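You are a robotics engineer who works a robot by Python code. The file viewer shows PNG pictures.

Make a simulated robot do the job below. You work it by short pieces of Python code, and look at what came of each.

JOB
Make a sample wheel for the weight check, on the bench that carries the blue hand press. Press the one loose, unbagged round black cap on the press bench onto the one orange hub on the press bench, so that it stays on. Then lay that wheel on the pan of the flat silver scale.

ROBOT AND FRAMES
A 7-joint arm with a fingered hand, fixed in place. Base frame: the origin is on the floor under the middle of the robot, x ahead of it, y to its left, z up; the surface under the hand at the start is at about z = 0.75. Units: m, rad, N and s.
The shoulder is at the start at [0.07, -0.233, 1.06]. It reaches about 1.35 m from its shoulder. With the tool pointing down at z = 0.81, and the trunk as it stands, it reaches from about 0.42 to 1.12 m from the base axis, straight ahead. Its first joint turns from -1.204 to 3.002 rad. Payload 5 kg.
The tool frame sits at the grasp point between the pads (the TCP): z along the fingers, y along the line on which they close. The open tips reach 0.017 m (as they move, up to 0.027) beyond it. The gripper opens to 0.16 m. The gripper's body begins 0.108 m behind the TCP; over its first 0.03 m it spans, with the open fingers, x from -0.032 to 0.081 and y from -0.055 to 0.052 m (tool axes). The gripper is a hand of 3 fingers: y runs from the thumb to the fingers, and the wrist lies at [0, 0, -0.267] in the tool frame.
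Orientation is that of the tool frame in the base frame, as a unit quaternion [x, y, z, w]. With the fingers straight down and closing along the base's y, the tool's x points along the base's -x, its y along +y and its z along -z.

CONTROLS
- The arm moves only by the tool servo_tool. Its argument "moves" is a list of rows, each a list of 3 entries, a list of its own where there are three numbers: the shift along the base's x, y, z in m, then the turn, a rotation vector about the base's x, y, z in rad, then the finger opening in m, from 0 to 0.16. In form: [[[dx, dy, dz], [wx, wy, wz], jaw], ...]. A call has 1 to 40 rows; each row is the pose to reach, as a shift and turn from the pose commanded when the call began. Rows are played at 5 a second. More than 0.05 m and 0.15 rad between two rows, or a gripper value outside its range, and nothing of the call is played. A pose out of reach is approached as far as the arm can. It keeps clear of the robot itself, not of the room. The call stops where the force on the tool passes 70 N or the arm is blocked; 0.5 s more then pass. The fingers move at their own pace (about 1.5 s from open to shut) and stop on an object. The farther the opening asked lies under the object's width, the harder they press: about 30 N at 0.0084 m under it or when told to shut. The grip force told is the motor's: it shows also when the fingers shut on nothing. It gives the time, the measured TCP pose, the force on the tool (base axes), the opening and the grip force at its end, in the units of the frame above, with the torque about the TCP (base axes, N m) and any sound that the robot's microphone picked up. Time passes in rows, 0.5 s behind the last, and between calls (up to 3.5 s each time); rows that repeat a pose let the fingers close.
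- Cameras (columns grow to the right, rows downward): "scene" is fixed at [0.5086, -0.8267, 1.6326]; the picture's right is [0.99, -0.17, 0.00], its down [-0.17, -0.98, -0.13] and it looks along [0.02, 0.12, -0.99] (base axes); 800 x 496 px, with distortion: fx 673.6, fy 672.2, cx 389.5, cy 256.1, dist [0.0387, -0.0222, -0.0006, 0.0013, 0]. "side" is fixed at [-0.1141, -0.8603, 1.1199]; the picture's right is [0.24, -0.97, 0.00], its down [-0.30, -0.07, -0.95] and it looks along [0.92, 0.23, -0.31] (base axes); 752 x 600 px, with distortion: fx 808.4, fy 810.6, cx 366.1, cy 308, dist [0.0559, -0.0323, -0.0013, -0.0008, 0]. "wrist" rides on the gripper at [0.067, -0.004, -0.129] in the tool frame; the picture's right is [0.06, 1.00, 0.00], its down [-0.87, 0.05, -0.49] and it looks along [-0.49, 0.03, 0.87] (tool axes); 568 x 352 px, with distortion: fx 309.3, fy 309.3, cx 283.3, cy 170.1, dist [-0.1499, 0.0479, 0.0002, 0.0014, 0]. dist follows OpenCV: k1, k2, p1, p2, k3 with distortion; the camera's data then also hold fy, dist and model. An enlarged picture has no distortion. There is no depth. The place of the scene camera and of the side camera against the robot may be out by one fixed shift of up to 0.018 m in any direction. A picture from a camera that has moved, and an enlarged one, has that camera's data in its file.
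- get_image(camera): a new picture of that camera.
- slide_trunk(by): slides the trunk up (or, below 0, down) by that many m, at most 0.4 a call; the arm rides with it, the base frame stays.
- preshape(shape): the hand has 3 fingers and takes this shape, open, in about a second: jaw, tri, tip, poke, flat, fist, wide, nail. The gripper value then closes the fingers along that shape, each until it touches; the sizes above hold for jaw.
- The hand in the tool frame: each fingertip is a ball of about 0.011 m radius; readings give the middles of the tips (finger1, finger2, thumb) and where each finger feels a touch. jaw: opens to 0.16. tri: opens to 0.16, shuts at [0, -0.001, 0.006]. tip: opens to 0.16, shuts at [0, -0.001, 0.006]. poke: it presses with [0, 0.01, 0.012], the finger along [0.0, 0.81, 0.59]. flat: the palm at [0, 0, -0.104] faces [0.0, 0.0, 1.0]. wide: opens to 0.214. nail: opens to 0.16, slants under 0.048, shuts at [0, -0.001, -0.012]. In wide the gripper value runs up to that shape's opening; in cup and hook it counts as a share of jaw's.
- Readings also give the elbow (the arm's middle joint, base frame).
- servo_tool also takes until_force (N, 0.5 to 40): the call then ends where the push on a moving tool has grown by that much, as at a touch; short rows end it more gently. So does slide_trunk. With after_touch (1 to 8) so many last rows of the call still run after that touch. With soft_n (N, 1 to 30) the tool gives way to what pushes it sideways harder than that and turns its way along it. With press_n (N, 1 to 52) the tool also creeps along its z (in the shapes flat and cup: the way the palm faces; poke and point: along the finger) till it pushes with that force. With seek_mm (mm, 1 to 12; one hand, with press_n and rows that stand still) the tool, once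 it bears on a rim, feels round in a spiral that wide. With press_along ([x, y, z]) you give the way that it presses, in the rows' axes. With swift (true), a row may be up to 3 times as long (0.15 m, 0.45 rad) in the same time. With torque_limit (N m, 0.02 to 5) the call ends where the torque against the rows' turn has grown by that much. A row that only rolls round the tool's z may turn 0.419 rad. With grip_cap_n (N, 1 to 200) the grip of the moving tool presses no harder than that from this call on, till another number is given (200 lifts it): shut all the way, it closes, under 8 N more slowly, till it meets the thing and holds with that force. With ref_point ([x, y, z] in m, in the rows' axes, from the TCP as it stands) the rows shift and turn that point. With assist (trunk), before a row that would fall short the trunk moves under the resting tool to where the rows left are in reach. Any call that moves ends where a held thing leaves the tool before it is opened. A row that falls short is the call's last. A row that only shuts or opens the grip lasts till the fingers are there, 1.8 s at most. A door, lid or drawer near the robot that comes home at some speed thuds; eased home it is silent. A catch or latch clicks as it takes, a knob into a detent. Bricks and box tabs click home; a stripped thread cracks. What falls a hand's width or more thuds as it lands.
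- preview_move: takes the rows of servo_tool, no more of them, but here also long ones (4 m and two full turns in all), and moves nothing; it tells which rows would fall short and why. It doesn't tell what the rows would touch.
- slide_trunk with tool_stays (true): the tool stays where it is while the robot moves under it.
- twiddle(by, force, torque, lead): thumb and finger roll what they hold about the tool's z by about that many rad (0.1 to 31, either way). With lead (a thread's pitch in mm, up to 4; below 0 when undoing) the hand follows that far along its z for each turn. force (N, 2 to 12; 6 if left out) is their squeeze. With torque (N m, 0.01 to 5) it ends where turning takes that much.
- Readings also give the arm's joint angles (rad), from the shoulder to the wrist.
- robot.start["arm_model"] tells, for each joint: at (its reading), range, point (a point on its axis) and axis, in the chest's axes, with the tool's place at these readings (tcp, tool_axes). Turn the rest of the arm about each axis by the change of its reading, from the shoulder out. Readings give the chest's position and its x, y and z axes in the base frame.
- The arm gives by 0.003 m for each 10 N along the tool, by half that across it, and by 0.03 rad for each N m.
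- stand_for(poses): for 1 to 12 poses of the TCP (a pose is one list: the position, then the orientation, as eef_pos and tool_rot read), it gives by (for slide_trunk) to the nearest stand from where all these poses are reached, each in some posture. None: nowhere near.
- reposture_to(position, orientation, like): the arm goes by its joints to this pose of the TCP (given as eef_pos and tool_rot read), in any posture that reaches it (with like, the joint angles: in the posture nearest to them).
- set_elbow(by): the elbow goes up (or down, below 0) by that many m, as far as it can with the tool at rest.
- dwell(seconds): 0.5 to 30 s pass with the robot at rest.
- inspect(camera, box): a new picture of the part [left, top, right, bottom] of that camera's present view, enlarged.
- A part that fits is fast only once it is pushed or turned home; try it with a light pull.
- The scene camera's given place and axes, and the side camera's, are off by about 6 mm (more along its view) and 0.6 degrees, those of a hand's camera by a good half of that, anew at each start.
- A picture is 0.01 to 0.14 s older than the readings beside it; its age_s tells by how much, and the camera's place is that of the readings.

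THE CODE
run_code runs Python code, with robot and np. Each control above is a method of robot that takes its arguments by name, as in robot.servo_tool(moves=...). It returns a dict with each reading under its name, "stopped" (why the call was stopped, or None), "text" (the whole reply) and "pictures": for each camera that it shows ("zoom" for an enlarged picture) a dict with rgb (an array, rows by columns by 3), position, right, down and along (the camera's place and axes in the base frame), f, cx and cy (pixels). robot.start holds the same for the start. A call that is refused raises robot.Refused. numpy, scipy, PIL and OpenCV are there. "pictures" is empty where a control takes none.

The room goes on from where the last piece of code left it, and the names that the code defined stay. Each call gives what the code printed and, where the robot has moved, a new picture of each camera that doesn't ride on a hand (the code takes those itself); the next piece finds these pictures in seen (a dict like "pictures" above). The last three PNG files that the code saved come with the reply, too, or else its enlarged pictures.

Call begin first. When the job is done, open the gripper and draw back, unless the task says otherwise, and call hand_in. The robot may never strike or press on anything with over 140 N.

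Request:
begin()

```text
The code runs in /workdir/runs/start0.
time_s: 0.0
eef_pos: [0.6358, -0.7217, 1.0022]
tool_rot: [0.0, 1.0, 0.001, -0.001]
wrist_force: [0.5, 0.5, -0.1]
moment: [0.02, -0.01, -0.01]
finger_gap: 0.1599
finger_force: 0.1
shape: jaw
fingertips: [[0.0147, 0.0897, 0.0066], [-0.0145, 0.0891, 0.0072], [-0.0001, -0.0921, 0.0057]]
joint angles: [-0.248, 2.283, 0.079, 1.592, -1.311, 0.675, 0.234]
elbow: [0.1979, -0.6566, 1.4079]
trunk travel left (down, up): [-0.45, 0.49]
chest position: [0.0031, -0.006, 1.0592]
chest axes: [[1.0, -0.0002, -0.0029], [0.0002, 1.0, 0.0058], [0.0029, -0.0058, 1.0]]
at 0 s; pictures: scene, side
```

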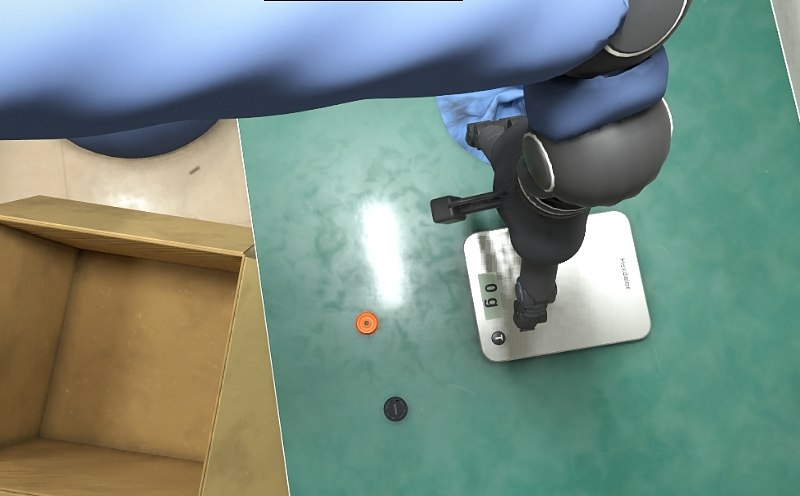

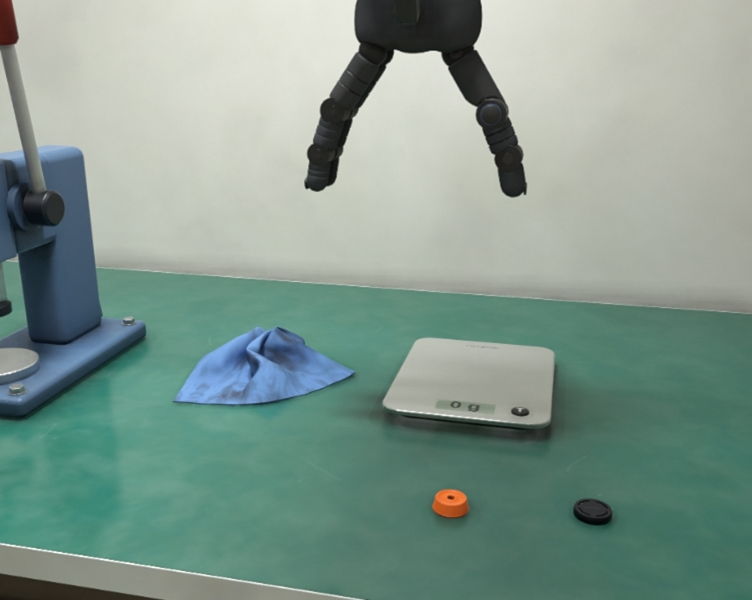

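```python
from PIL import Image
import cv2, json
print({k:v for k,v in robot.start.items() if k not in ('pictures',)})
def sv(p,name): Image.fromarray(p['rgb']).save(name)
r=robot.get_image(camera='wrist'); p=r['pictures']['wrist']; sv(p,'w.png'); print({k:v for k,v in p.items() if k!='rgb'})
r=robot.inspect(camera='side',box=[410,450,640,560]); sv(r['pictures']['zoom'],'z1.png'); print({k:v for k,v in r['pictures']['zoom'].items() if k!='rgb'})
r=robot.inspect(camera='scene',box=[320,295,450,435]); sv(r['pictures']['zoom'],'z2.png'); print({k:v for k,v in r['pictures']['zoom'].items() if k!='rgb'})
```

```text
{'stopped': None, 'text': 'time_s: 0.0\neef_pos: [0.6358, -0.7217, 1.0022]\ntool_rot: [0.0, 1.0, 0.001, -0.001]\nwrist_force: [0.5, 0.5, -0.1]\nmoment: [0.02, -0.01, -0.01]\nfinger_gap: 0.1599\nfinger_force: 0.1\nshape: jaw\nfingertips: [[0.0147, 0.0897, 0.0066], [-0.0145, 0.0891, 0.0072], [-0.0001, -0.0921, 0.0057]]\njoint angles: [-0.248, 2.283, 0.079, 1.592, -1.311, 0.675, 0.234]\nelbow: [0.1979, -0.6566, 1.4079]\ntrunk travel left (down, up): [-0.45, 0.49]\nchest position: [0.0031, -0.006, 1.0592]\nchest axes: [[1.0, -0.0002, -0.0029], [0.0002, 1.0, 0.0058], [0.0029, -0.0058, 1.0]]', 'time_s': 0.0, 'eef_pos': [0.6358, -0.7217, 1.0022], 'tool_rot': [0.0, 1.0, 0.001, -0.001], 'wrist_force': [0.5, 0.5, -0.1], 'moment': [0.02, -0.01, -0.01], 'finger_gap': 0.1599, 'finger_force': 0.1, 'shape': 'jaw', 'fingertips': [[0.0147, 0.0897, 0.0066], [-0.0145, 0.0891, 0.0072], [-0.0001, -0.0921, 0.0057]], 'joint angles': [-0.248, 2.283, 0.079, 1.592, -1.311, 0.675, 0.234], 'elbow': [0.1979, -0.6566, 1.4079], 'trunk travel left (down, up)': [-0.45, 0.49], 'chest position': [0.0031, -0.006, 1.0592], 'chest axes': [[1.0, -0.0002, -0.0029], [0.0002, 1.0, 0.0058], [0.0029, -0.0058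, 1.0]], 'arm_model': {'at': [-0.24714, 2.28254, 0.07941, 1.59157, -1.31127, 0.67527, 0.23475], 'range': [[-1.15192, 2.96706], [-0.40143, 2.56563], [-2.56563, 2.56563], [0.03491, 2.51327], [-1.46608, 1.46608], [-2.00713, 2.00713], [-3.00197, 3.00197]], 'point': [[0.0669, -0.1391, 0.0016], [0.0669, -0.227, 0.0021], [0.0935, -0.354, 0.1096], [0.1926, -0.6483, 0.3536], [0.6143, -0.6485, 0.2942], [0.6283, -0.7066, 0.2214], [0.6286, -0.7072, 0.1664]], 'axis': [[0.0, -1.0, 0.0058], [-0.9703, 0.0014, 0.2417], [0.1579, -0.7535, 0.6382], [0.1056, 0.6555, 0.7478], [0.1782, -0.7523, 0.6342], [0.9726, 0.2323, 0.0022], [0.0049, -0.0109, -0.9999]], 'slides': [False, False, False, False, False, False, False], 'tcp': [0.6296, -0.7095, -0.0453], 'tool_axes': [[-1.0, 0.0002, -0.0049], [0.0003, 0.9999, -0.0109], [0.0049, -0.0109, -0.9999]]}}
{'position': array([ 0.5686, -0.7256,  1.1321]), 'right': array([-6.170e-02,  9.981e-01, -4.000e-04]), 'down': array([0.8696, 0.0539, 0.4908]), 'along': array([ 0.4899,  0.0299, -0.8713]), 'f': 309.3, 'cx': 283.3, 'cy': 170.1, 'fy': 309.3, 'dist': array([-0.1499,  0.0479,  0.0002,  0.0014,  0.    ]), 'model': 'radial', 'age_s': 0.036}
{'position': array([-0.1141, -0.8603,  1.1199]), 'right': array([ 0.2364, -0.9717,  0.    ]), 'down': array([-0.2984, -0.0726, -0.9517]), 'along': array([ 0.9247,  0.225 , -0.3071]), 'f': 2661.2, 'cx': -144.2, 'cy': -344.5, 'age_s': 0.025}
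{'position': array([ 0.5086, -0.8267,  1.6326]), 'right': array([ 0.9859, -0.1673,  0.    ]), 'down': array([-0.166 , -0.9779, -0.1268]), 'along': array([ 0.0212,  0.125 , -0.9919]), 'f': 2403.4, 'cx': 415.9, 'cy': -139.2, 'age_s': 0.055}
at 0 s; pictures: w.png, z1.png, z2.png
```

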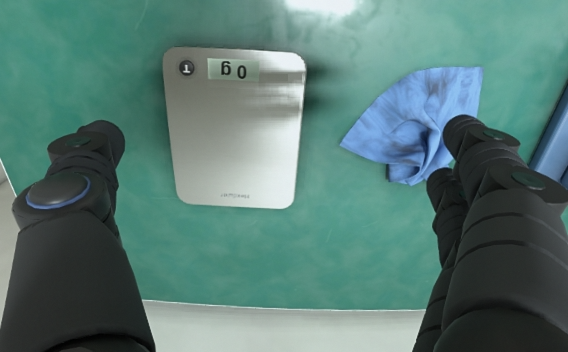

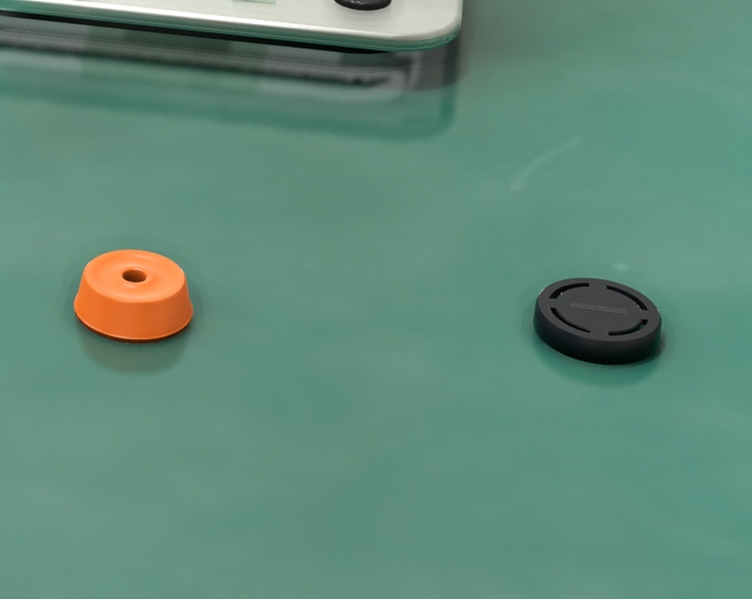

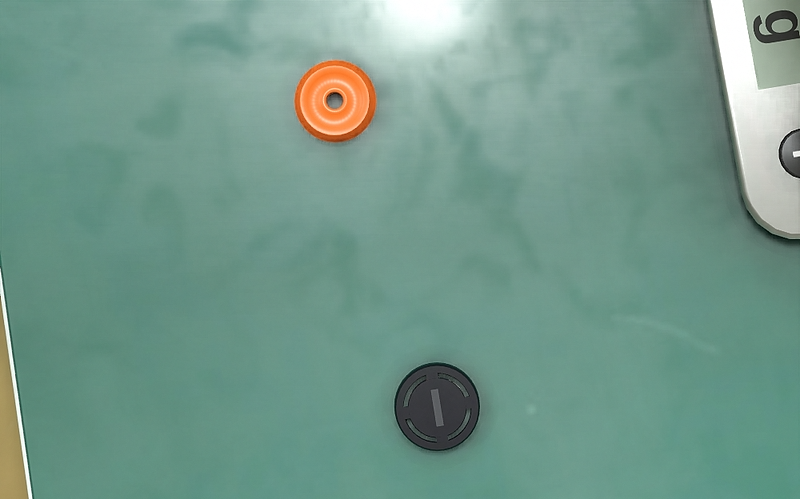

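```python
Z={}
def zoom(cam,box,name):
    r=robot.inspect(camera=cam,box=box); p=r['pictures']['zoom']; sv(p,name); Z[name]=p
    print(name,p['rgb'].shape,{k:v for k,v in p.items() if k in('f','cx','cy')}); return p
zoom('side',[420,478,482,528],'z1.png')
zoom('side',[562,487,624,537],'z2.png')
zoom('scene',[340,305,440,425],'z3.png')
```

```text
z1.png (599, 752, 3) {'f': 9754.9, 'cx': -646.4, 'cy': -2040.8}
z2.png (599, 752, 3) {'f': 9754.9, 'cx': -2346.4, 'cy': -2141.9}
z3.png (499, 800, 3) {'f': 2802.9, 'cx': 398.1, 'cy': -203.8}
at 0 s; pictures: z1.png, z2.png, z3.png
```

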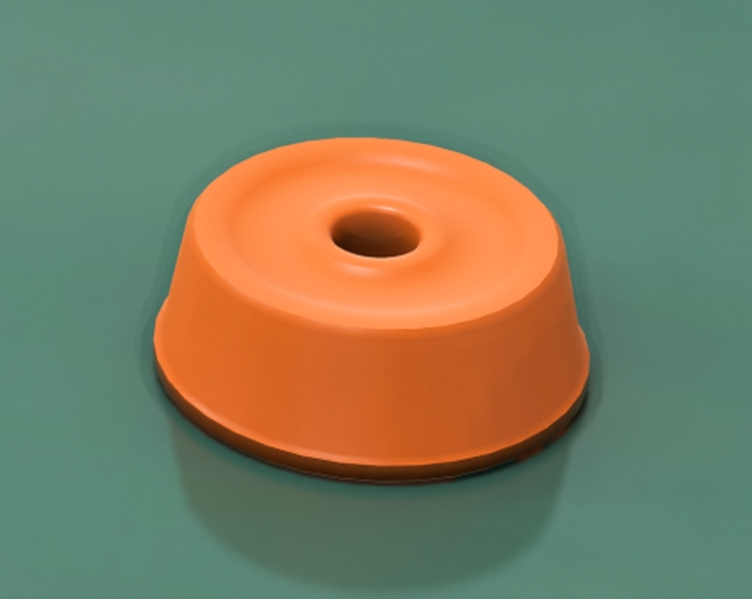

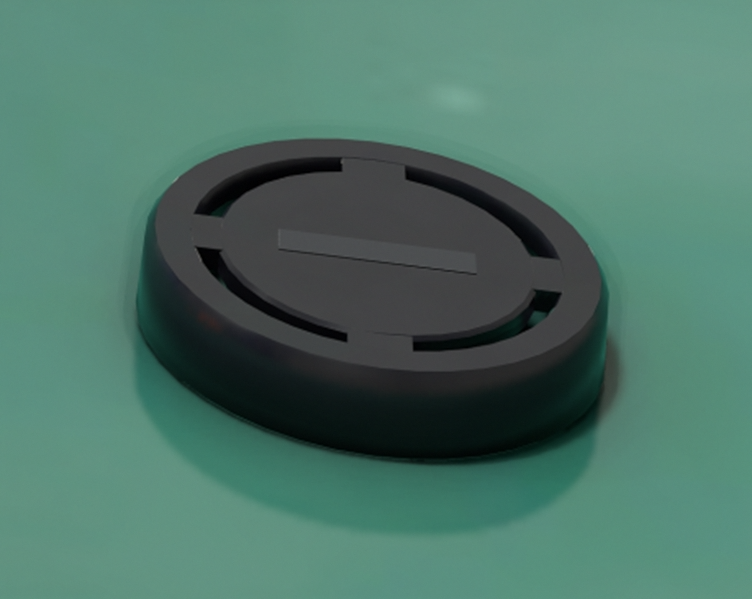

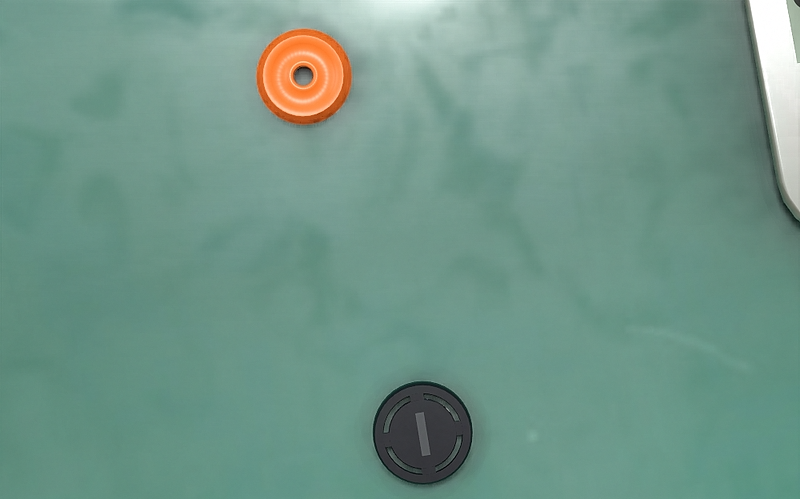

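```python
from scipy.spatial.transform import Rotation as R
def ray(p,u,v):
    if 'dist' in p and p['dist'] is not None:
        K=np.array([[p['f'],0,p['cx']],[0,p.get('fy',p['f']),p['cy']],[0,0,1]])
        x,y=cv2.undistortPoints(np.array([[[u,v]]],float),K,np.array(p['dist']))[0,0]
    else: x,y=(u-p['cx'])/p['f'],(v-p['cy'])/p['f']
    d=x*np.array(p['right'])+y*np.array(p['down'])+np.array(p['along'])
    return np.array(p['position']),d/np.linalg.norm(d)
def atz(p,u,v,z):
    o,d=ray(p,u,v); return o+d*(z-o[2])/d[2]
def tri(*rays):
    A=np.zeros((3,3));b=np.zeros(3)
    for o,d in rays:
        M=np.eye(3)-np.outer(d,d);A+=M;b+=M@o
    x=np.linalg.solve(A,b)
    return x,[np.linalg.norm(np.cross(x-o,d)) for o,d in rays]
def proj(p,X):
    X=np.atleast_2d(X)-np.array(p['position'])
    c=np.stack([X@p['right'],X@p['down'],X@p['along']],1)
    K=np.array([[p['f'],0,p['cx']],[0,p.get('fy',p['f']),p['cy']],[0,0,1]])
    d=np.array(p['dist']) if 'dist' in p else np.zeros(5)
    return cv2.projectPoints(c,np.zeros(3),np.zeros(3),K,d)[0][:,0]
print('hub',tri(ray(Z['z1.png'],375,231),ray(Z['z3.png'],303,75)))
print('cap',tri(ray(Z['z2.png'],377,252),ray(Z['z3.png'],422,434)))
for z in (0.75,0.76):
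    print(z,atz(Z['z1.png'],375,231,z),atz(Z['z3.png'],303,75,z),atz(Z['z2.png'],377,252,z),atz(Z['z3.png'],422,434,z))
sc=robot.get_image(camera='scene')['pictures']['scene']; sd=robot.get_image(camera='side')['pictures']['side']
print('T',tri(ray(sc,498,338),ray(sd,520,411)))
for u,v in [(465,236),(485,361),(651,337),(625,211)]: print(atz(sc,u,v,0.77))
```

```text
hub (array([ 0.48316906, -0.79294283,  0.76113183]), [np.float64(0.0047962848117680005), np.float64(0.004796284811767568)])
cap (array([ 0.50165297, -0.90741074,  0.75741181]), [np.float64(0.00410756614097093), np.float64(0.00410756614097113)])
0.75 [ 0.50150881 -0.78589938  0.75      ] [ 0.48332826 -0.79734815  0.75      ] [ 0.51360926 -0.90415439  0.75      ] [ 0.50153866 -0.9122557   0.75      ]
0.76 [ 0.48486624 -0.78791075  0.76      ] [ 0.48361459 -0.79768071  0.76      ] [ 0.49663955 -0.90296882  0.76      ] [ 0.50161867 -0.91128634  0.76      ]
T (array([ 0.64463996, -0.83971977,  0.77175273]), [np.float64(0.004798588654183891), np.float64(0.004798588654183711)])
[ 0.6278067  -0.70843296  0.77      ]
[ 0.6235389  -0.87019904  0.77      ]
[ 0.83525737 -0.87509995  0.77      ]
[ 0.83744013 -0.71088965  0.77      ]
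at 0 s; pictures: none, as the robot has not moved
```

```python
S={'last':robot.start}
def show(r):
    print('t',r['time_s'],'pos',r['eef_pos'],'rot',r['tool_rot'],'F',r['wrist_force'],'M',r['moment'],'gap',r['finger_gap'],'gf',r['finger_force'],'stop',r['stopped'])
    extra=[l for l in r['text'].split('\n') if not l.startswith(('time_s','eef_pos','tool_rot','wrist_force','moment','finger_gap','finger_force','shape','joint angles','elbow','trunk','chest'))]
    print('   ',' | '.join(extra))
def servo(moves,quiet=False,**kw):
    r=robot.servo_tool(moves=[[list(map(float,a)),list(map(float,b)),float(c)] for a,b,c in moves],**kw); S['last']=r
    if not quiet: show(r)
    return r
R0=R.from_quat([0,1,0,0])
def Rz(a): return R.from_rotvec([0,0,a])*R0
def goto(pos,rot=None,jaw=None,step=0.03,astep=0.12,hold=1,quiet=False,**kw):
    L=S['last']; p0=np.array(L['eef_pos']); r0=R.from_quat(L['tool_rot'])
    d=np.array(pos,float)-p0
    w=np.zeros(3) if rot is None else (rot*r0.inv()).as_rotvec()
    if jaw is not None: S['jaw']=jaw
    n=int(max(1,np.ceil(np.linalg.norm(d)/step),np.ceil(np.linalg.norm(w)/astep)))
    rows=[[d*i/n,w*i/n,S['jaw']] for i in range(1,n+1)]+[[d,w,S['jaw']]]*hold
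    return servo(rows,quiet=quiet,**kw)
S['jaw']=0.16
r=goto([0.50,-0.85,0.86],R0)
print(r['joint angles'],r['elbow'])
W=[]
def wrist(name=None):
    r=robot.get_image(camera='wrist'); p=r['pictures']['wrist']; p['eef']=np.array(S['last']['eef_pos']); p['q']=np.array(S['last']['tool_rot'])
    W.append(p)
    if name: Image.fromarray(p['rgb']).resize((1136,704),Image.BICUBIC).save(name)
    return p
wrist('w.png')
```

```text
t 3.1 pos [0.5, -0.8453, 0.8616] rot [0.0, 1.0, 0.001, -0.001] F [-0.6, -0.5, -0.1] M [-0.01, -0.02, 0.0] gap 0.16 gf 0.0 stop None
    fingertips: [[0.0146, 0.0901, 0.006], [-0.0149, 0.0905, 0.006], [-0.0001, -0.0921, 0.0057]] | joints allow a turn about the tool's z of: [2.967, -3.491]
[0.054, 2.1, -0.37, 1.681, -1.206, 0.487, 0.087] [0.0904, -0.725, 1.3328]
at 3 s; pictures: scene, side, w.png
```

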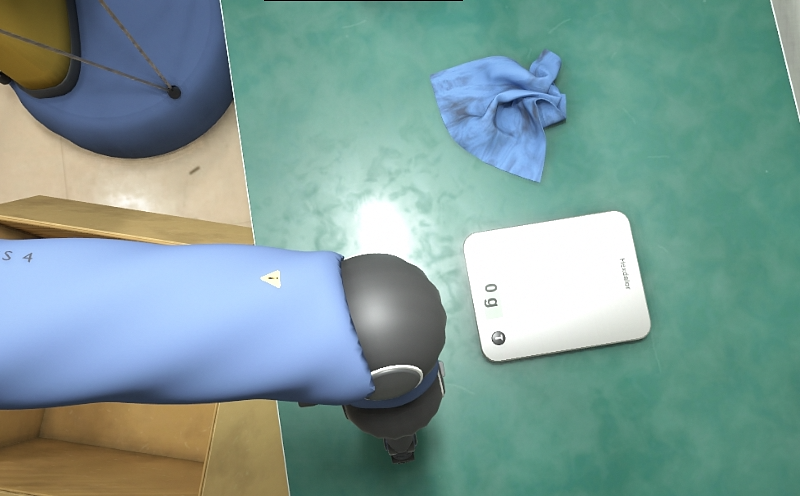

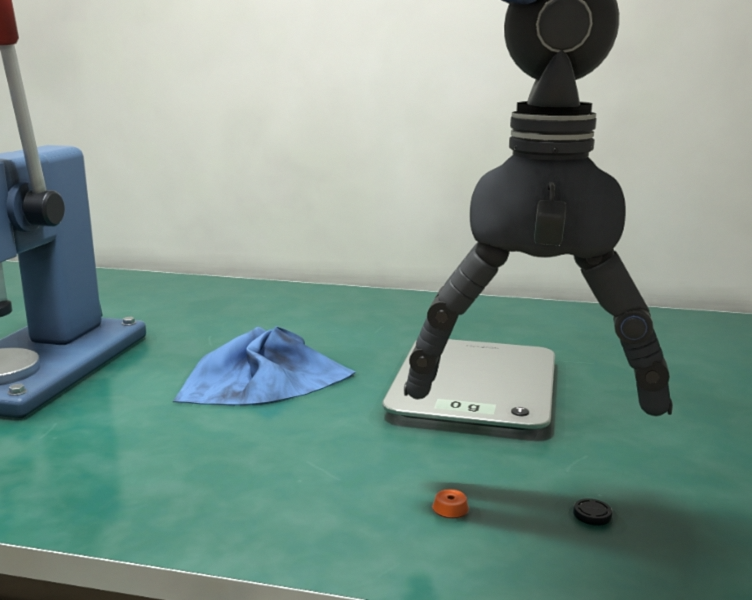

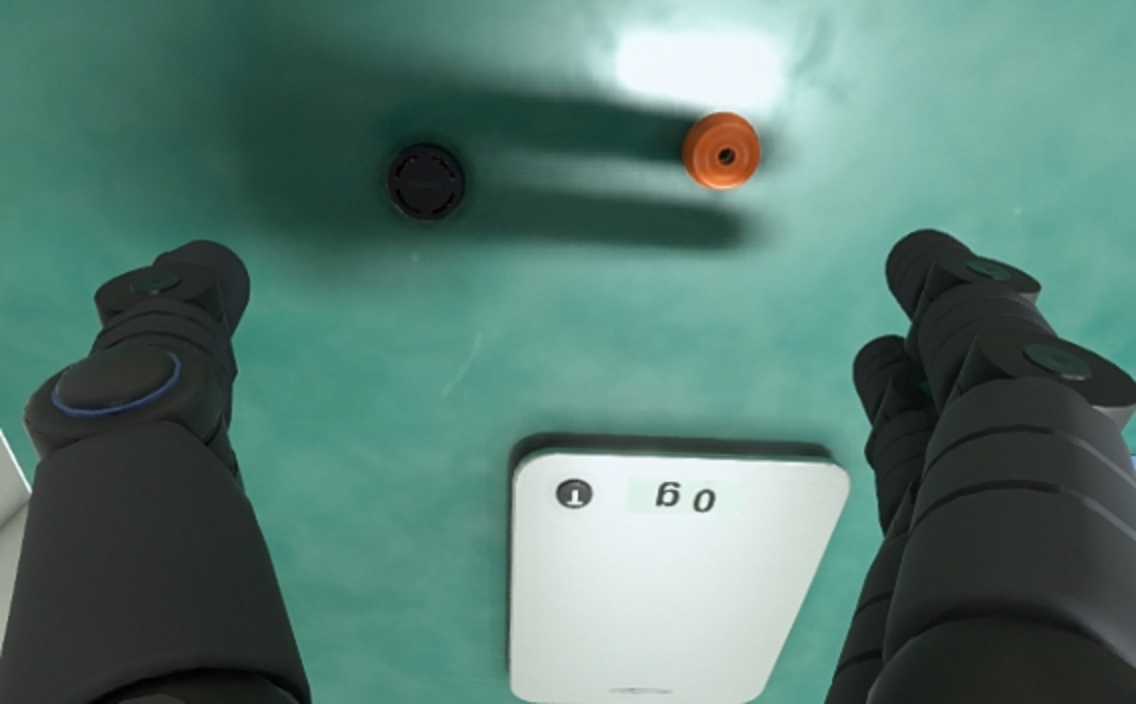

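```python
r=robot.dwell(seconds=1); S['last']=r; show(r)
r=robot.preshape(shape='nail'); S['last']=r; show(r)
r=servo([[[0,0,0],[0,0,0],0.044]]*3); S['jaw']=0.044
wrist('w.png')
zoom('side',[460,300,640,450],'z1.png')
```

```text
t 4.1 pos [0.5, -0.8453, 0.8615] rot [0.0, 1.0, 0.001, -0.001] F [0.9, 0.1, -0.4] M [0.05, 0.02, 0.0] gap 0.16 gf 0.0 stop None
    mean force: [0.08, -0.28, -0.1] | fingertips: [[0.0146, 0.0901, 0.006], [-0.0149, 0.0905, 0.006], [-0.0001, -0.0921, 0.0057]]
t 5.0 pos [0.5, -0.8453, 0.8615] rot [0.0, 1.0, 0.001, -0.001] F [-0.4, -0.5, 0.0] M [-0.01, 0.04, 0.03] gap 0.16 gf 0.1 stop None
    fingertips: [[0.0146, 0.0901, 0.006], [-0.0149, 0.0905, 0.006], [-0.0001, -0.0921, 0.0057]]
t 8.5 pos [0.4993, -0.8471, 0.8613] rot [0.0, 1.0, 0.001, -0.001] F [0.2, -0.2, 0.0] M [0.01, -0.01, 0.04] gap 0.0421 gf 0.1 stop None
    mean force: [-0.07, -0.04, 0.06] | fingertips: [[0.0151, 0.0318, -0.0119], [-0.0146, 0.0318, -0.0129], [0.0001, -0.0337, -0.0125]] | joints allow a turn about the tool's z of: [2.967, -3.491]
z1.png (599, 752, 3) {'f': 3241.0, 'cx': -358.3, 'cy': 31.8}
at 8 s; pictures: scene, side, w.png, z1.png
```

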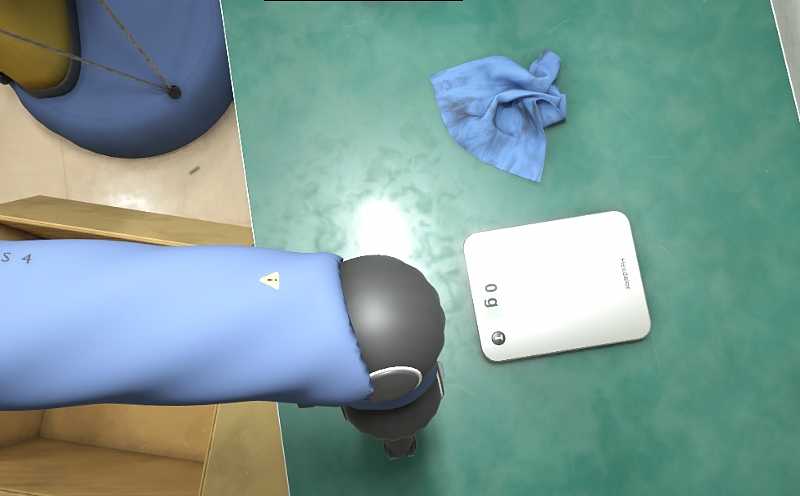

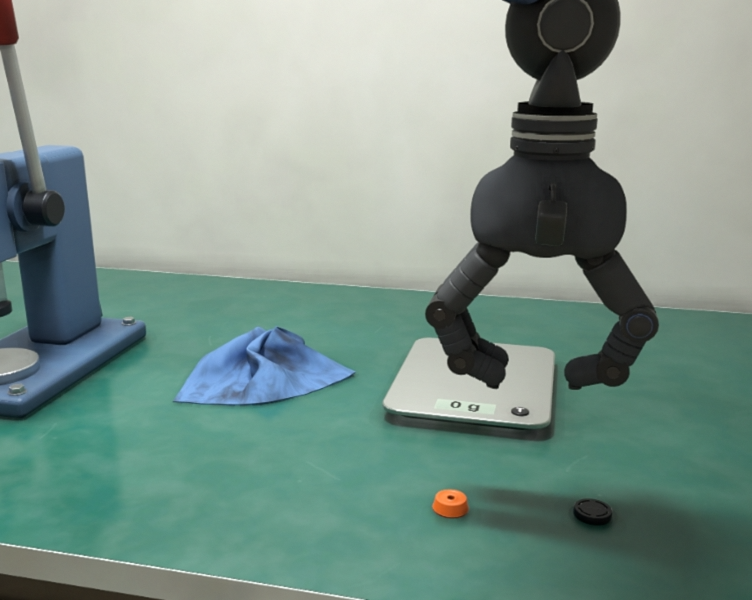

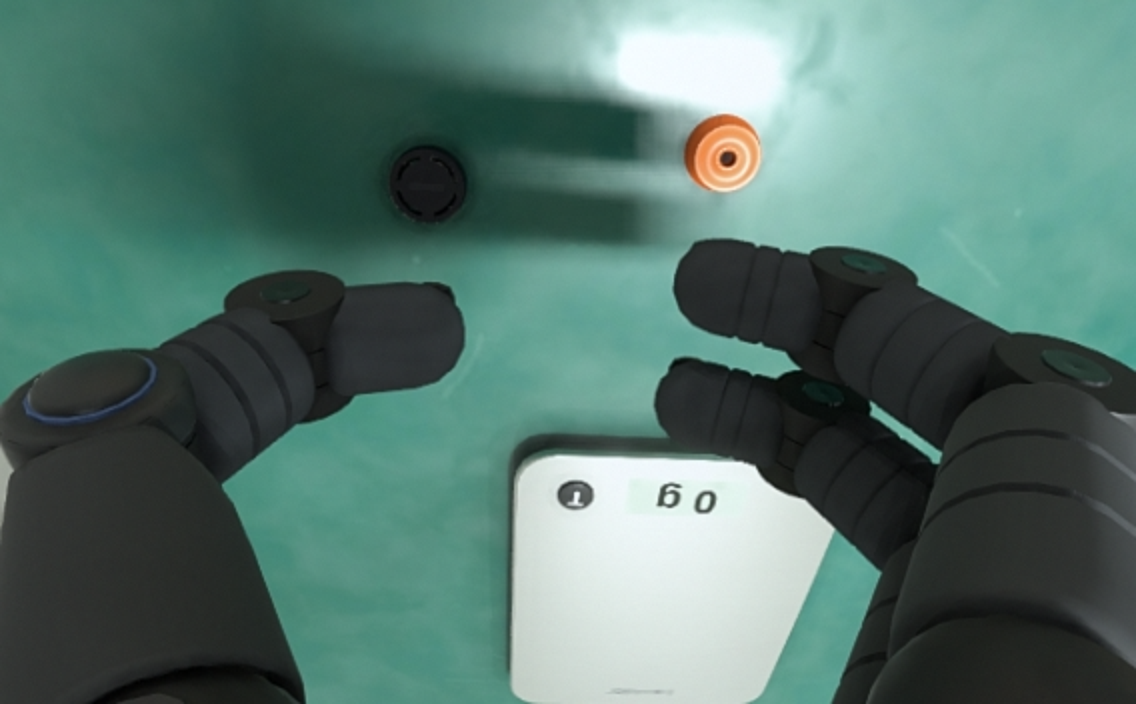

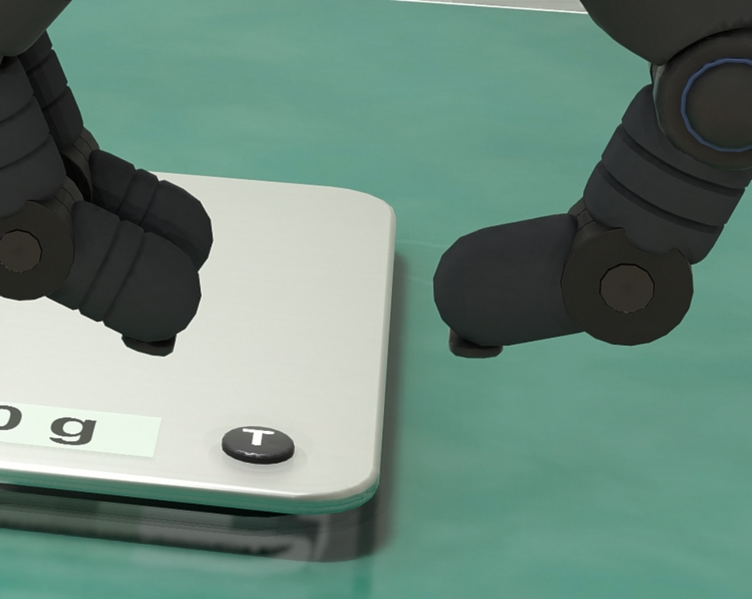

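```python
HUB=np.array([0.483,-0.793,0.762]); CAP=np.array([0.502,-0.907,0.7575])
def wzoom(X,name=None,half=36):
    p=wrist()
    u,v=proj(p,X)[0]
    hw=half*568/352
    box=[int(max(0,min(568-2*hw,u-hw))),int(max(0,min(352-2*half,v-half))),0,0]; box[2]=int(box[0]+2*hw); box[3]=int(box[1]+2*half)
    z=robot.inspect(camera='wrist',box=box)['pictures']['zoom']; z['eef']=p['eef']; z['q']=p['q']
    if name: sv(z,name)
    return z
V=[]
def view(tag):
    for nm,X in (('hub',HUB),('cap',CAP)):
        z=wzoom(X); z['tag']=tag; z['nm']=nm; V.append(z)
r=goto([0.48,-0.85,0.83],R0,jaw=0.12,hold=3); view('a')
r=goto([0.49,-0.85,0.83],Rz(np.pi/4),hold=3); view('b')
r=goto([0.49,-0.85,0.83],Rz(-np.pi/4),hold=3); view('c')
def mosaic(ims,name,cols=2):
    h,w=ims[0].shape[:2]; rows=(len(ims)+cols-1)//cols
    M=np.zeros((rows*h,cols*w,3),np.uint8)
    for i,m in enumerate(ims): M[(i//cols)*h:(i//cols)*h+m.shape[0],(i%cols)*w:(i%cols)*w+m.shape[1]]=m[:h,:w]
    Image.fromarray(M).save(name)
mosaic([v['rgb'] for v in V],'m.png'); print([v['rgb'].shape for v in V])
```

```text
t 9.9 pos [0.479, -0.8499, 0.8297] rot [0.0, 1.0, -0.004, 0.002] F [1.0, -0.4, 0.3] M [-0.01, 0.02, -0.02] gap 0.1181 gf 0.0 stop None
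    mean force: [0.0, -0.06, -0.39] | fingertips: [[0.0146, 0.0699, 0.0075], [-0.015, 0.07, 0.0053], [0.0, -0.0724, 0.004]] | joints allow a turn about the tool's z of: [2.967, -3.491]
t 11.9 pos [0.4892, -0.8521, 0.8306] rot [-0.382, 0.924, 0.002, 0.001] F [-0.6, -0.1, 0.2] M [0.0, 0.0, 0.02] gap 0.1192 gf 0.1 stop None
    mean force: [0.2, 0.12, 0.01] | fingertips: [[0.0146, 0.0699, 0.0075], [-0.015, 0.07, 0.0053], [0.0, -0.0724, 0.004]] | joints allow a turn about the tool's z of: [3.665, -2.618]
t 15.4 pos [0.4912, -0.8501, 0.8305] rot [0.381, 0.924, 0.002, -0.002] F [-0.4, -0.3, -0.2] M [-0.01, -0.03, 0.01] gap 0.1192 gf 0.2 stop None
    mean force: [0.29, -0.15, -0.01] | fingertips: [[0.0146, 0.0699, 0.0075], [-0.015, 0.07, 0.0053], [0.0, -0.0724, 0.004]] | joints allow a turn about the tool's z of: [2.094, -4.189]
[(351, 568, 3), (351, 568, 3), (351, 568, 3), (351, 568, 3), (351, 568, 3), (351, 568, 3)]
at 15 s; pictures: scene, side, m.png
```

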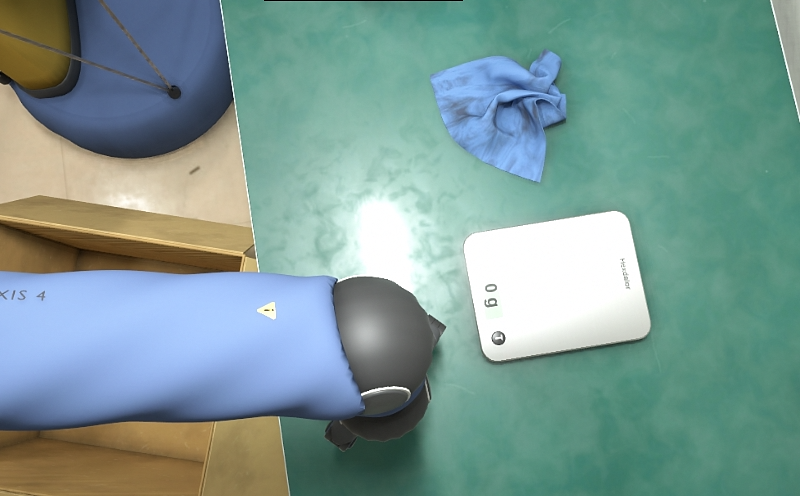

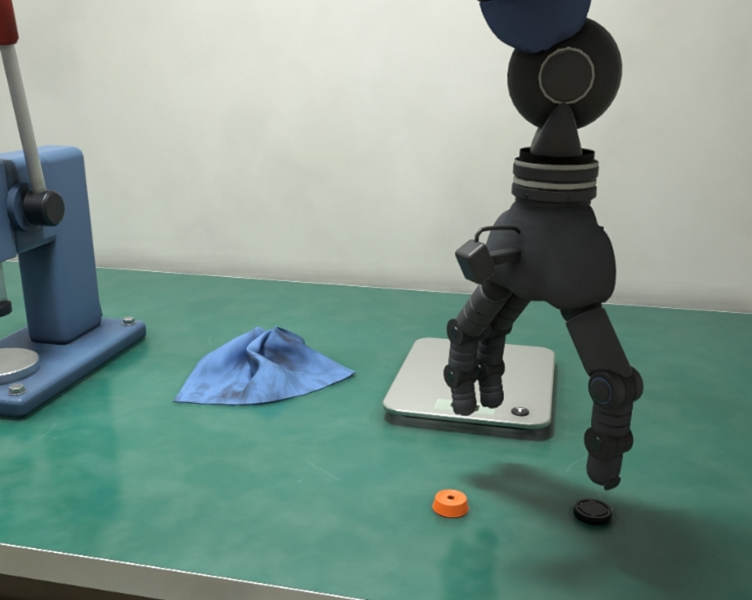

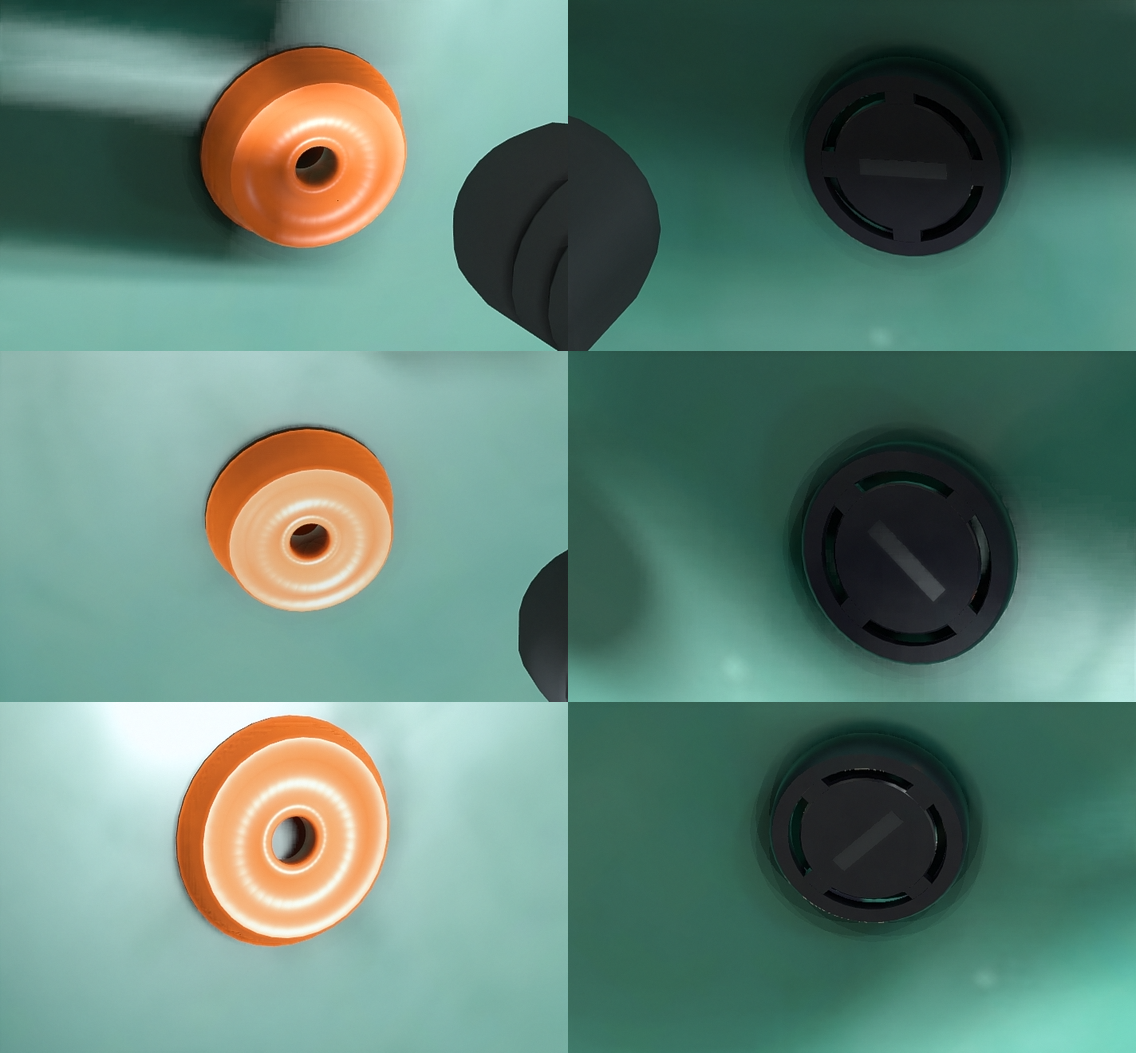

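```python
pts=[(317,166),(903-568,169),(310,541-351),(907-568,561-351),(294,840-702),(868-568,841-702)]
for v,pt in zip(V,pts):
    v['pt']=pt
    print(v['tag'],v['nm'],atz(v,*pt,0.762 if v['nm']=='hub' else 0.7575).round(4))
for nm in('hub','cap'):
    print(nm,tri(*[ray(v,*v['pt']) for v in V if v['nm']==nm]))
r=goto([0.49,-0.85,0.84],Rz(-np.pi/2),hold=3)
r=goto([0.49,-0.85,0.84],Rz(-np.pi*0.85),hold=3); view('d')
print(r['joint angles'])
r=goto([0.49,-0.85,0.84],Rz(0),hold=0)
r=goto([0.49,-0.85,0.84],Rz(np.pi*0.75),hold=3); view('e')
print(r['joint angles'])
mosaic([v['rgb'] for v in V[6:]],'m.png')
```

```text
a hub [ 0.48   -0.7882  0.762 ]
a cap [ 0.4994 -0.901   0.7575]
b hub [ 0.4809 -0.788   0.762 ]
b cap [ 0.4997 -0.9008  0.7575]
c hub [ 0.4794 -0.7876  0.762 ]
c cap [ 0.4984 -0.9009  0.7575]
hub (array([ 0.48038097, -0.78757071,  0.76079849]), [np.float64(0.0002159323838771456), np.float64(0.0007198112473176417), np.float64(0.0007039250280744055)])
cap (array([ 0.49897072, -0.90078718,  0.75806439]), [np.float64(0.00019796913779195172), np.float64(0.0005391473263200947), np.float64(0.000731262825831208)])
t 17.5 pos [0.4905, -0.8481, 0.8385] rot [0.707, 0.707, 0.0, -0.003] F [-0.3, 0.3, 0.0] M [0.02, 0.04, -0.02] gap 0.1193 gf 0.0 stop None
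    mean force: [-0.03, -0.01, 0.04] | fingertips: [[0.0146, 0.0699, 0.0075], [-0.015, 0.07, 0.0053], [0.0, -0.0724, 0.004]] | joints allow a turn about the tool's z of: [1.396, -5.061]
t 20.2 pos [0.49, -0.851, 0.8403] rot [0.973, 0.233, -0.004, 0.003] F [-0.1, -0.5, -0.1] M [0.0, 0.02, -0.01] gap 0.1193 gf 0.1 stop None
    mean force: [-0.11, -0.18, 0.16] | fingertips: [[0.0146, 0.0699, 0.0075], [-0.015, 0.07, 0.0053], [0.0, -0.0724, 0.004]] | joints allow a turn about the tool's z of: [0.175, -6.109]
[0.112, 2.033, -0.379, 1.684, -1.272, 0.415, 2.735]
t 25.3 pos [0.4885, -0.8491, 0.8402] rot [0.0, 1.0, 0.0, 0.0] F [-0.1, 1.0, 1.0] M [0.02, -0.01, 0.02] gap 0.1193 gf 0.0 stop None
    fingertips: [[0.0146, 0.0699, 0.0075], [-0.015, 0.07, 0.0053], [0.0, -0.0724, 0.004]] | joints allow a turn about the tool's z of: [2.967, -3.491]
t 30.0 pos [0.4899, -0.8509, 0.8397] rot [0.924, -0.383, -0.001, 0.0] F [0.5, -0.4, -0.6] M [0.01, -0.02, 0.01] gap 0.1193 gf 0.1 stop None
    mean force: [-0.13, 0.14, -0.06] | fingertips: [[0.0146, 0.0699, 0.0075], [-0.015, 0.07, 0.0053], [0.0, -0.0724, 0.004]] | joints allow a turn about the tool's z of: [5.236, -1.047]
[-0.175, 2.393, -0.637, 1.752, -0.585, 0.654, -2.028]
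at 30 s; pictures: scene, side, m.png
```

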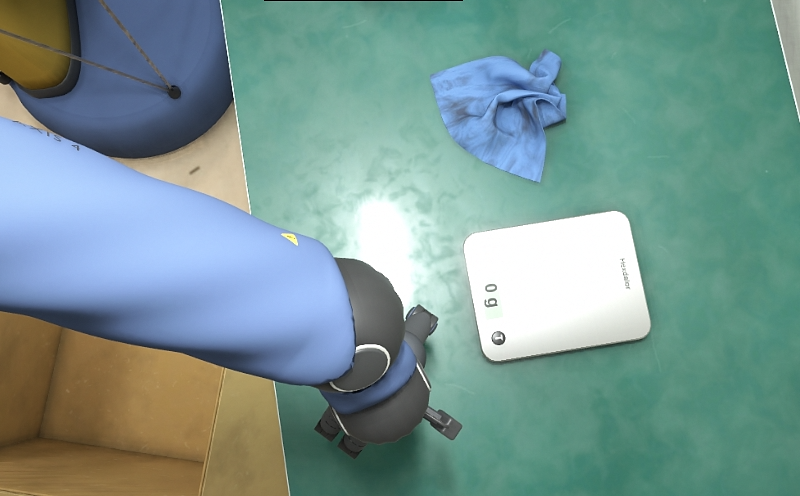

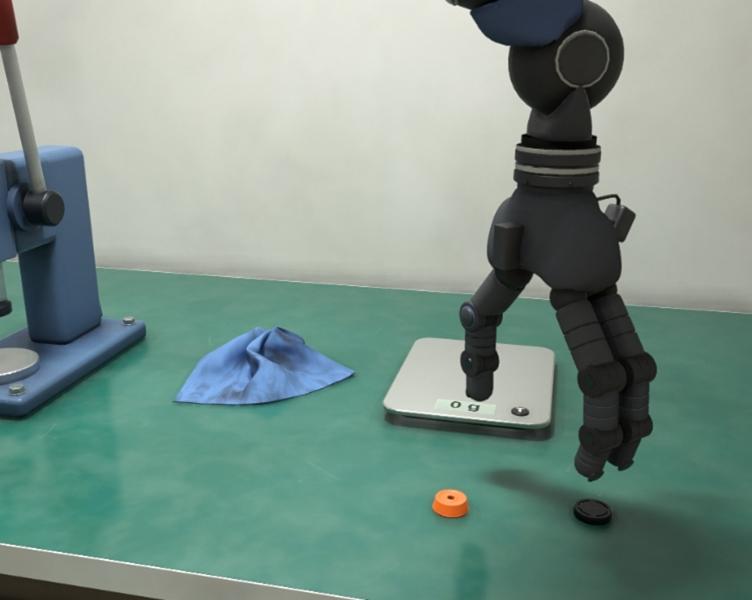

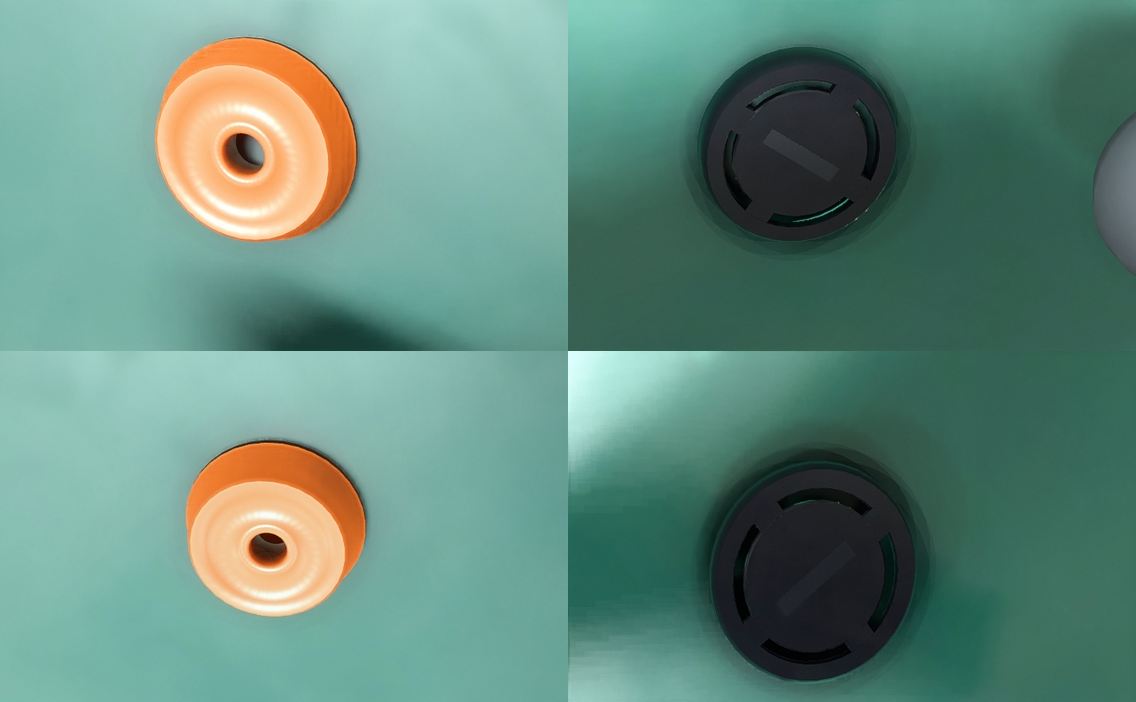

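```python
pts=[(243,153),(801-568,155),(268,549-351),(816-568,578-351)]
for v,pt in zip(V[6:],pts):
    v['pt']=pt
    print(v['tag'],v['nm'],atz(v,*pt,0.762 if v['nm']=='hub' else 0.7575).round(4))
from scipy.optimize import least_squares
def corr(v,c):
    Rt=R.from_quat(v['q']).as_matrix(); D=Rt@R.from_rotvec(c[3:6]).as_matrix()@Rt.T
    w=dict(v); w['position']=v['position']+Rt@c[:3]
    for k in('right','down','along'): w[k]=D@v[k]
    return w
def res(x):
    o=[]
    for v in V:
        X=x[6:9] if v['nm']=='hub' else x[9:12]
        o+=list((proj(corr(v,x),X)[0]-v['pt'])/2.0)
    return np.r_[o,x[:3]/0.002,x[3:6]/0.005]
s=least_squares(res,np.r_[np.zeros(6),HUB,CAP],x_scale=0.001)
print(s.x.round(4),s.fun.round(1)); CC=s.x[:6]; HUB=s.x[6:9]; CAP=s.x[9:12]
print(np.sqrt(np.diag(np.linalg.inv(s.jac.T@s.jac))).round(4))
r=goto([0.499,-0.901,0.83],Rz(0),hold=3); print(r['joint angles'])
```

```text
d hub [ 0.4833 -0.7846  0.762 ]
d cap [ 0.5017 -0.8981  0.7575]
e hub [ 0.4825 -0.7876  0.762 ]
e cap [ 0.501  -0.9001  0.7575]
[-1.800e-03  8.000e-04  1.100e-03 -5.000e-04  9.000e-04 -1.400e-03
  4.814e-01 -7.872e-01  7.612e-01  5.000e-01 -8.995e-01  7.583e-01] [ 0.5 -0.   0.1 -0.7 -2.1 -1.4 -2.3 -0.6  3.4 -1.8  2.9 -1.1  1.5  4.3
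 -1.1  3.8 -2.  -1.1 -1.4 -1.1 -0.9  0.4  0.5 -0.1  0.2 -0.3]
[0.0013 0.0009 0.002  0.0039 0.0041 0.0049 0.0004 0.0011 0.004  0.0004
 0.0008 0.004 ]
t 34.7 pos [0.5, -0.9004, 0.8303] rot [0.0, 1.0, 0.001, -0.003] F [0.3, 0.0, -0.5] M [0.0, 0.0, 0.03] gap 0.1193 gf 0.1 stop None
    mean force: [-0.16, 0.29, -0.1] | fingertips: [[0.0146, 0.0699, 0.0075], [-0.015, 0.07, 0.0053], [0.0, -0.0724, 0.004]] | joints allow a turn about the tool's z of: [2.967, -3.491]
[-0.03, 2.086, -0.405, 1.564, -1.14, 0.513, 0.009]
at 35 s; pictures: scene, side
```

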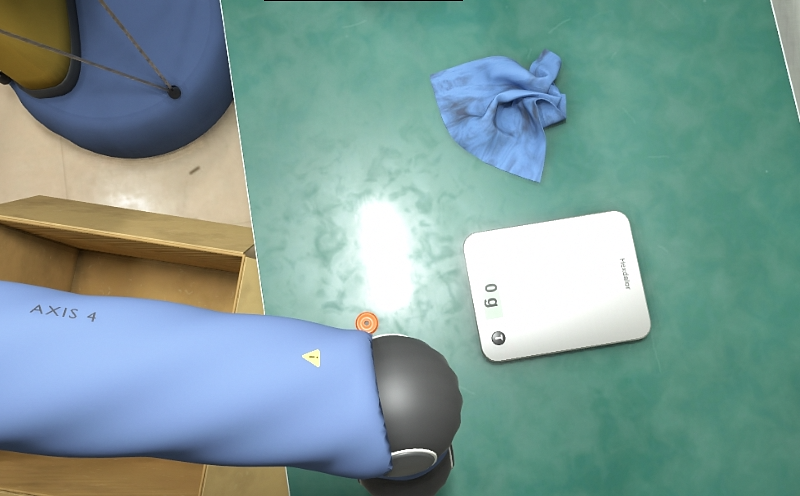

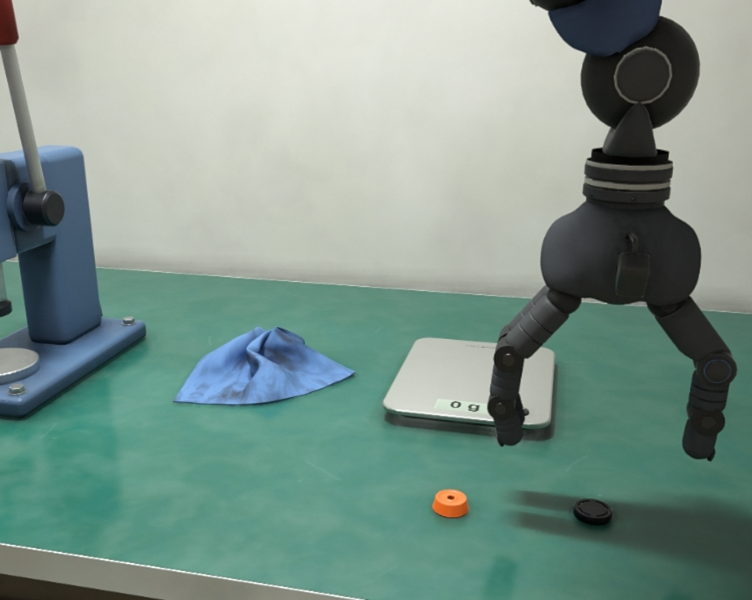

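```python
ims=[]
for sh in('tri','tip','nail'):
    r=robot.preshape(shape=sh); S['last']=r
    for g in (0.045,0.026):
        print(sh,g); r=servo([[[0,0,0],[0,0,0],g]]*3)
    p=wrist(); z=robot.inspect(camera='side',box=[540,380,700,500])['pictures']['zoom']
    ims+= [p['rgb'],cv2.resize(z['rgb'],(442,352))]
S['jaw']=0.026
mosaic(ims,'m.png')
```

```text
tri 0.045
t 38.6 pos [0.5001, -0.9005, 0.8303] rot [-0.001, 1.0, 0.001, -0.003] F [-0.2, -0.8, -0.7] M [-0.05, 0.0, 0.0] gap 0.0447 gf 0.0 stop None
    mean force: [0.01, -0.01, -0.15] | fingertips: [[0.0153, 0.0329, 0.0059], [-0.0147, 0.033, 0.0056], [0.0006, -0.0341, 0.0048]] | joints allow a turn about the tool's z of: [2.967, -3.491]
tri 0.026
t 40.1 pos [0.5001, -0.9005, 0.8303] rot [-0.001, 1.0, 0.001, -0.003] F [0.8, -0.2, 0.2] M [0.03, -0.01, 0.02] gap 0.0269 gf 0.2 stop None
    mean force: [0.02, -0.07, 0.2] | fingertips: [[0.0149, 0.0227, 0.0063], [-0.0151, 0.024, 0.0061], [-0.0007, -0.0252, 0.0049]] | joints allow a turn about the tool's z of: [2.967, -3.491]
tip 0.045
t 43.8 pos [0.5, -0.9005, 0.8303] rot [-0.001, 1.0, 0.001, -0.003] F [-0.6, 0.2, -0.2] M [0.02, 0.0, 0.0] gap 0.0439 gf 0.1 stop None
    mean force: [-0.06, 0.01, 0.04] | fingertips: [[0.0147, 0.0312, 0.0066], [-0.0148, 0.0315, 0.0063], [0.0007, -0.0338, 0.0046]] | joints allow a turn about the tool's z of: [2.967, -3.491]
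tip 0.026
t 45.3 pos [0.5001, -0.9005, 0.8303] rot [-0.001, 1.0, 0.001, -0.003] F [-0.6, 0.1, -0.8] M [-0.03, 0.01, -0.01] gap 0.0259 gf 0.1 stop None
    mean force: [0.0, 0.11, -0.09] | fingertips: [[0.0156, 0.0225, 0.0059], [-0.0146, 0.0224, 0.0061], [0.0006, -0.0251, 0.0053]] | joints allow a turn about the tool's z of: [2.967, -3.491]
nail 0.045
t 49.0 pos [0.5001, -0.9005, 0.8303] rot [-0.001, 1.0, 0.001, -0.003] F [0.4, 0.6, 0.4] M [0.01, 0.01, -0.04] gap 0.0432 gf 0.0 stop None
    mean force: [-0.1, 0.03, -0.15] | fingertips: [[0.0153, 0.0331, -0.0118], [-0.0154, 0.033, -0.0117], [0.0003, -0.0344, -0.0131]] | joints allow a turn about the tool's z of: [2.967, -3.491]
nail 0.026
t 50.6 pos [0.5, -0.9005, 0.8303] rot [-0.001, 1.0, 0.001, -0.003] F [0.8, -0.7, 0.2] M [0.02, 0.02, -0.02] gap 0.0251 gf 0.0 stop None
    mean force: [-0.09, 0.01, -0.07] | fingertips: [[0.0146, 0.0233, -0.0121], [-0.015, 0.0232, -0.0113], [0.0, -0.0252, -0.0129]] | joints allow a turn about the tool's z of: [2.967, -3.491]
at 51 s; pictures: scene, side, m.png
```

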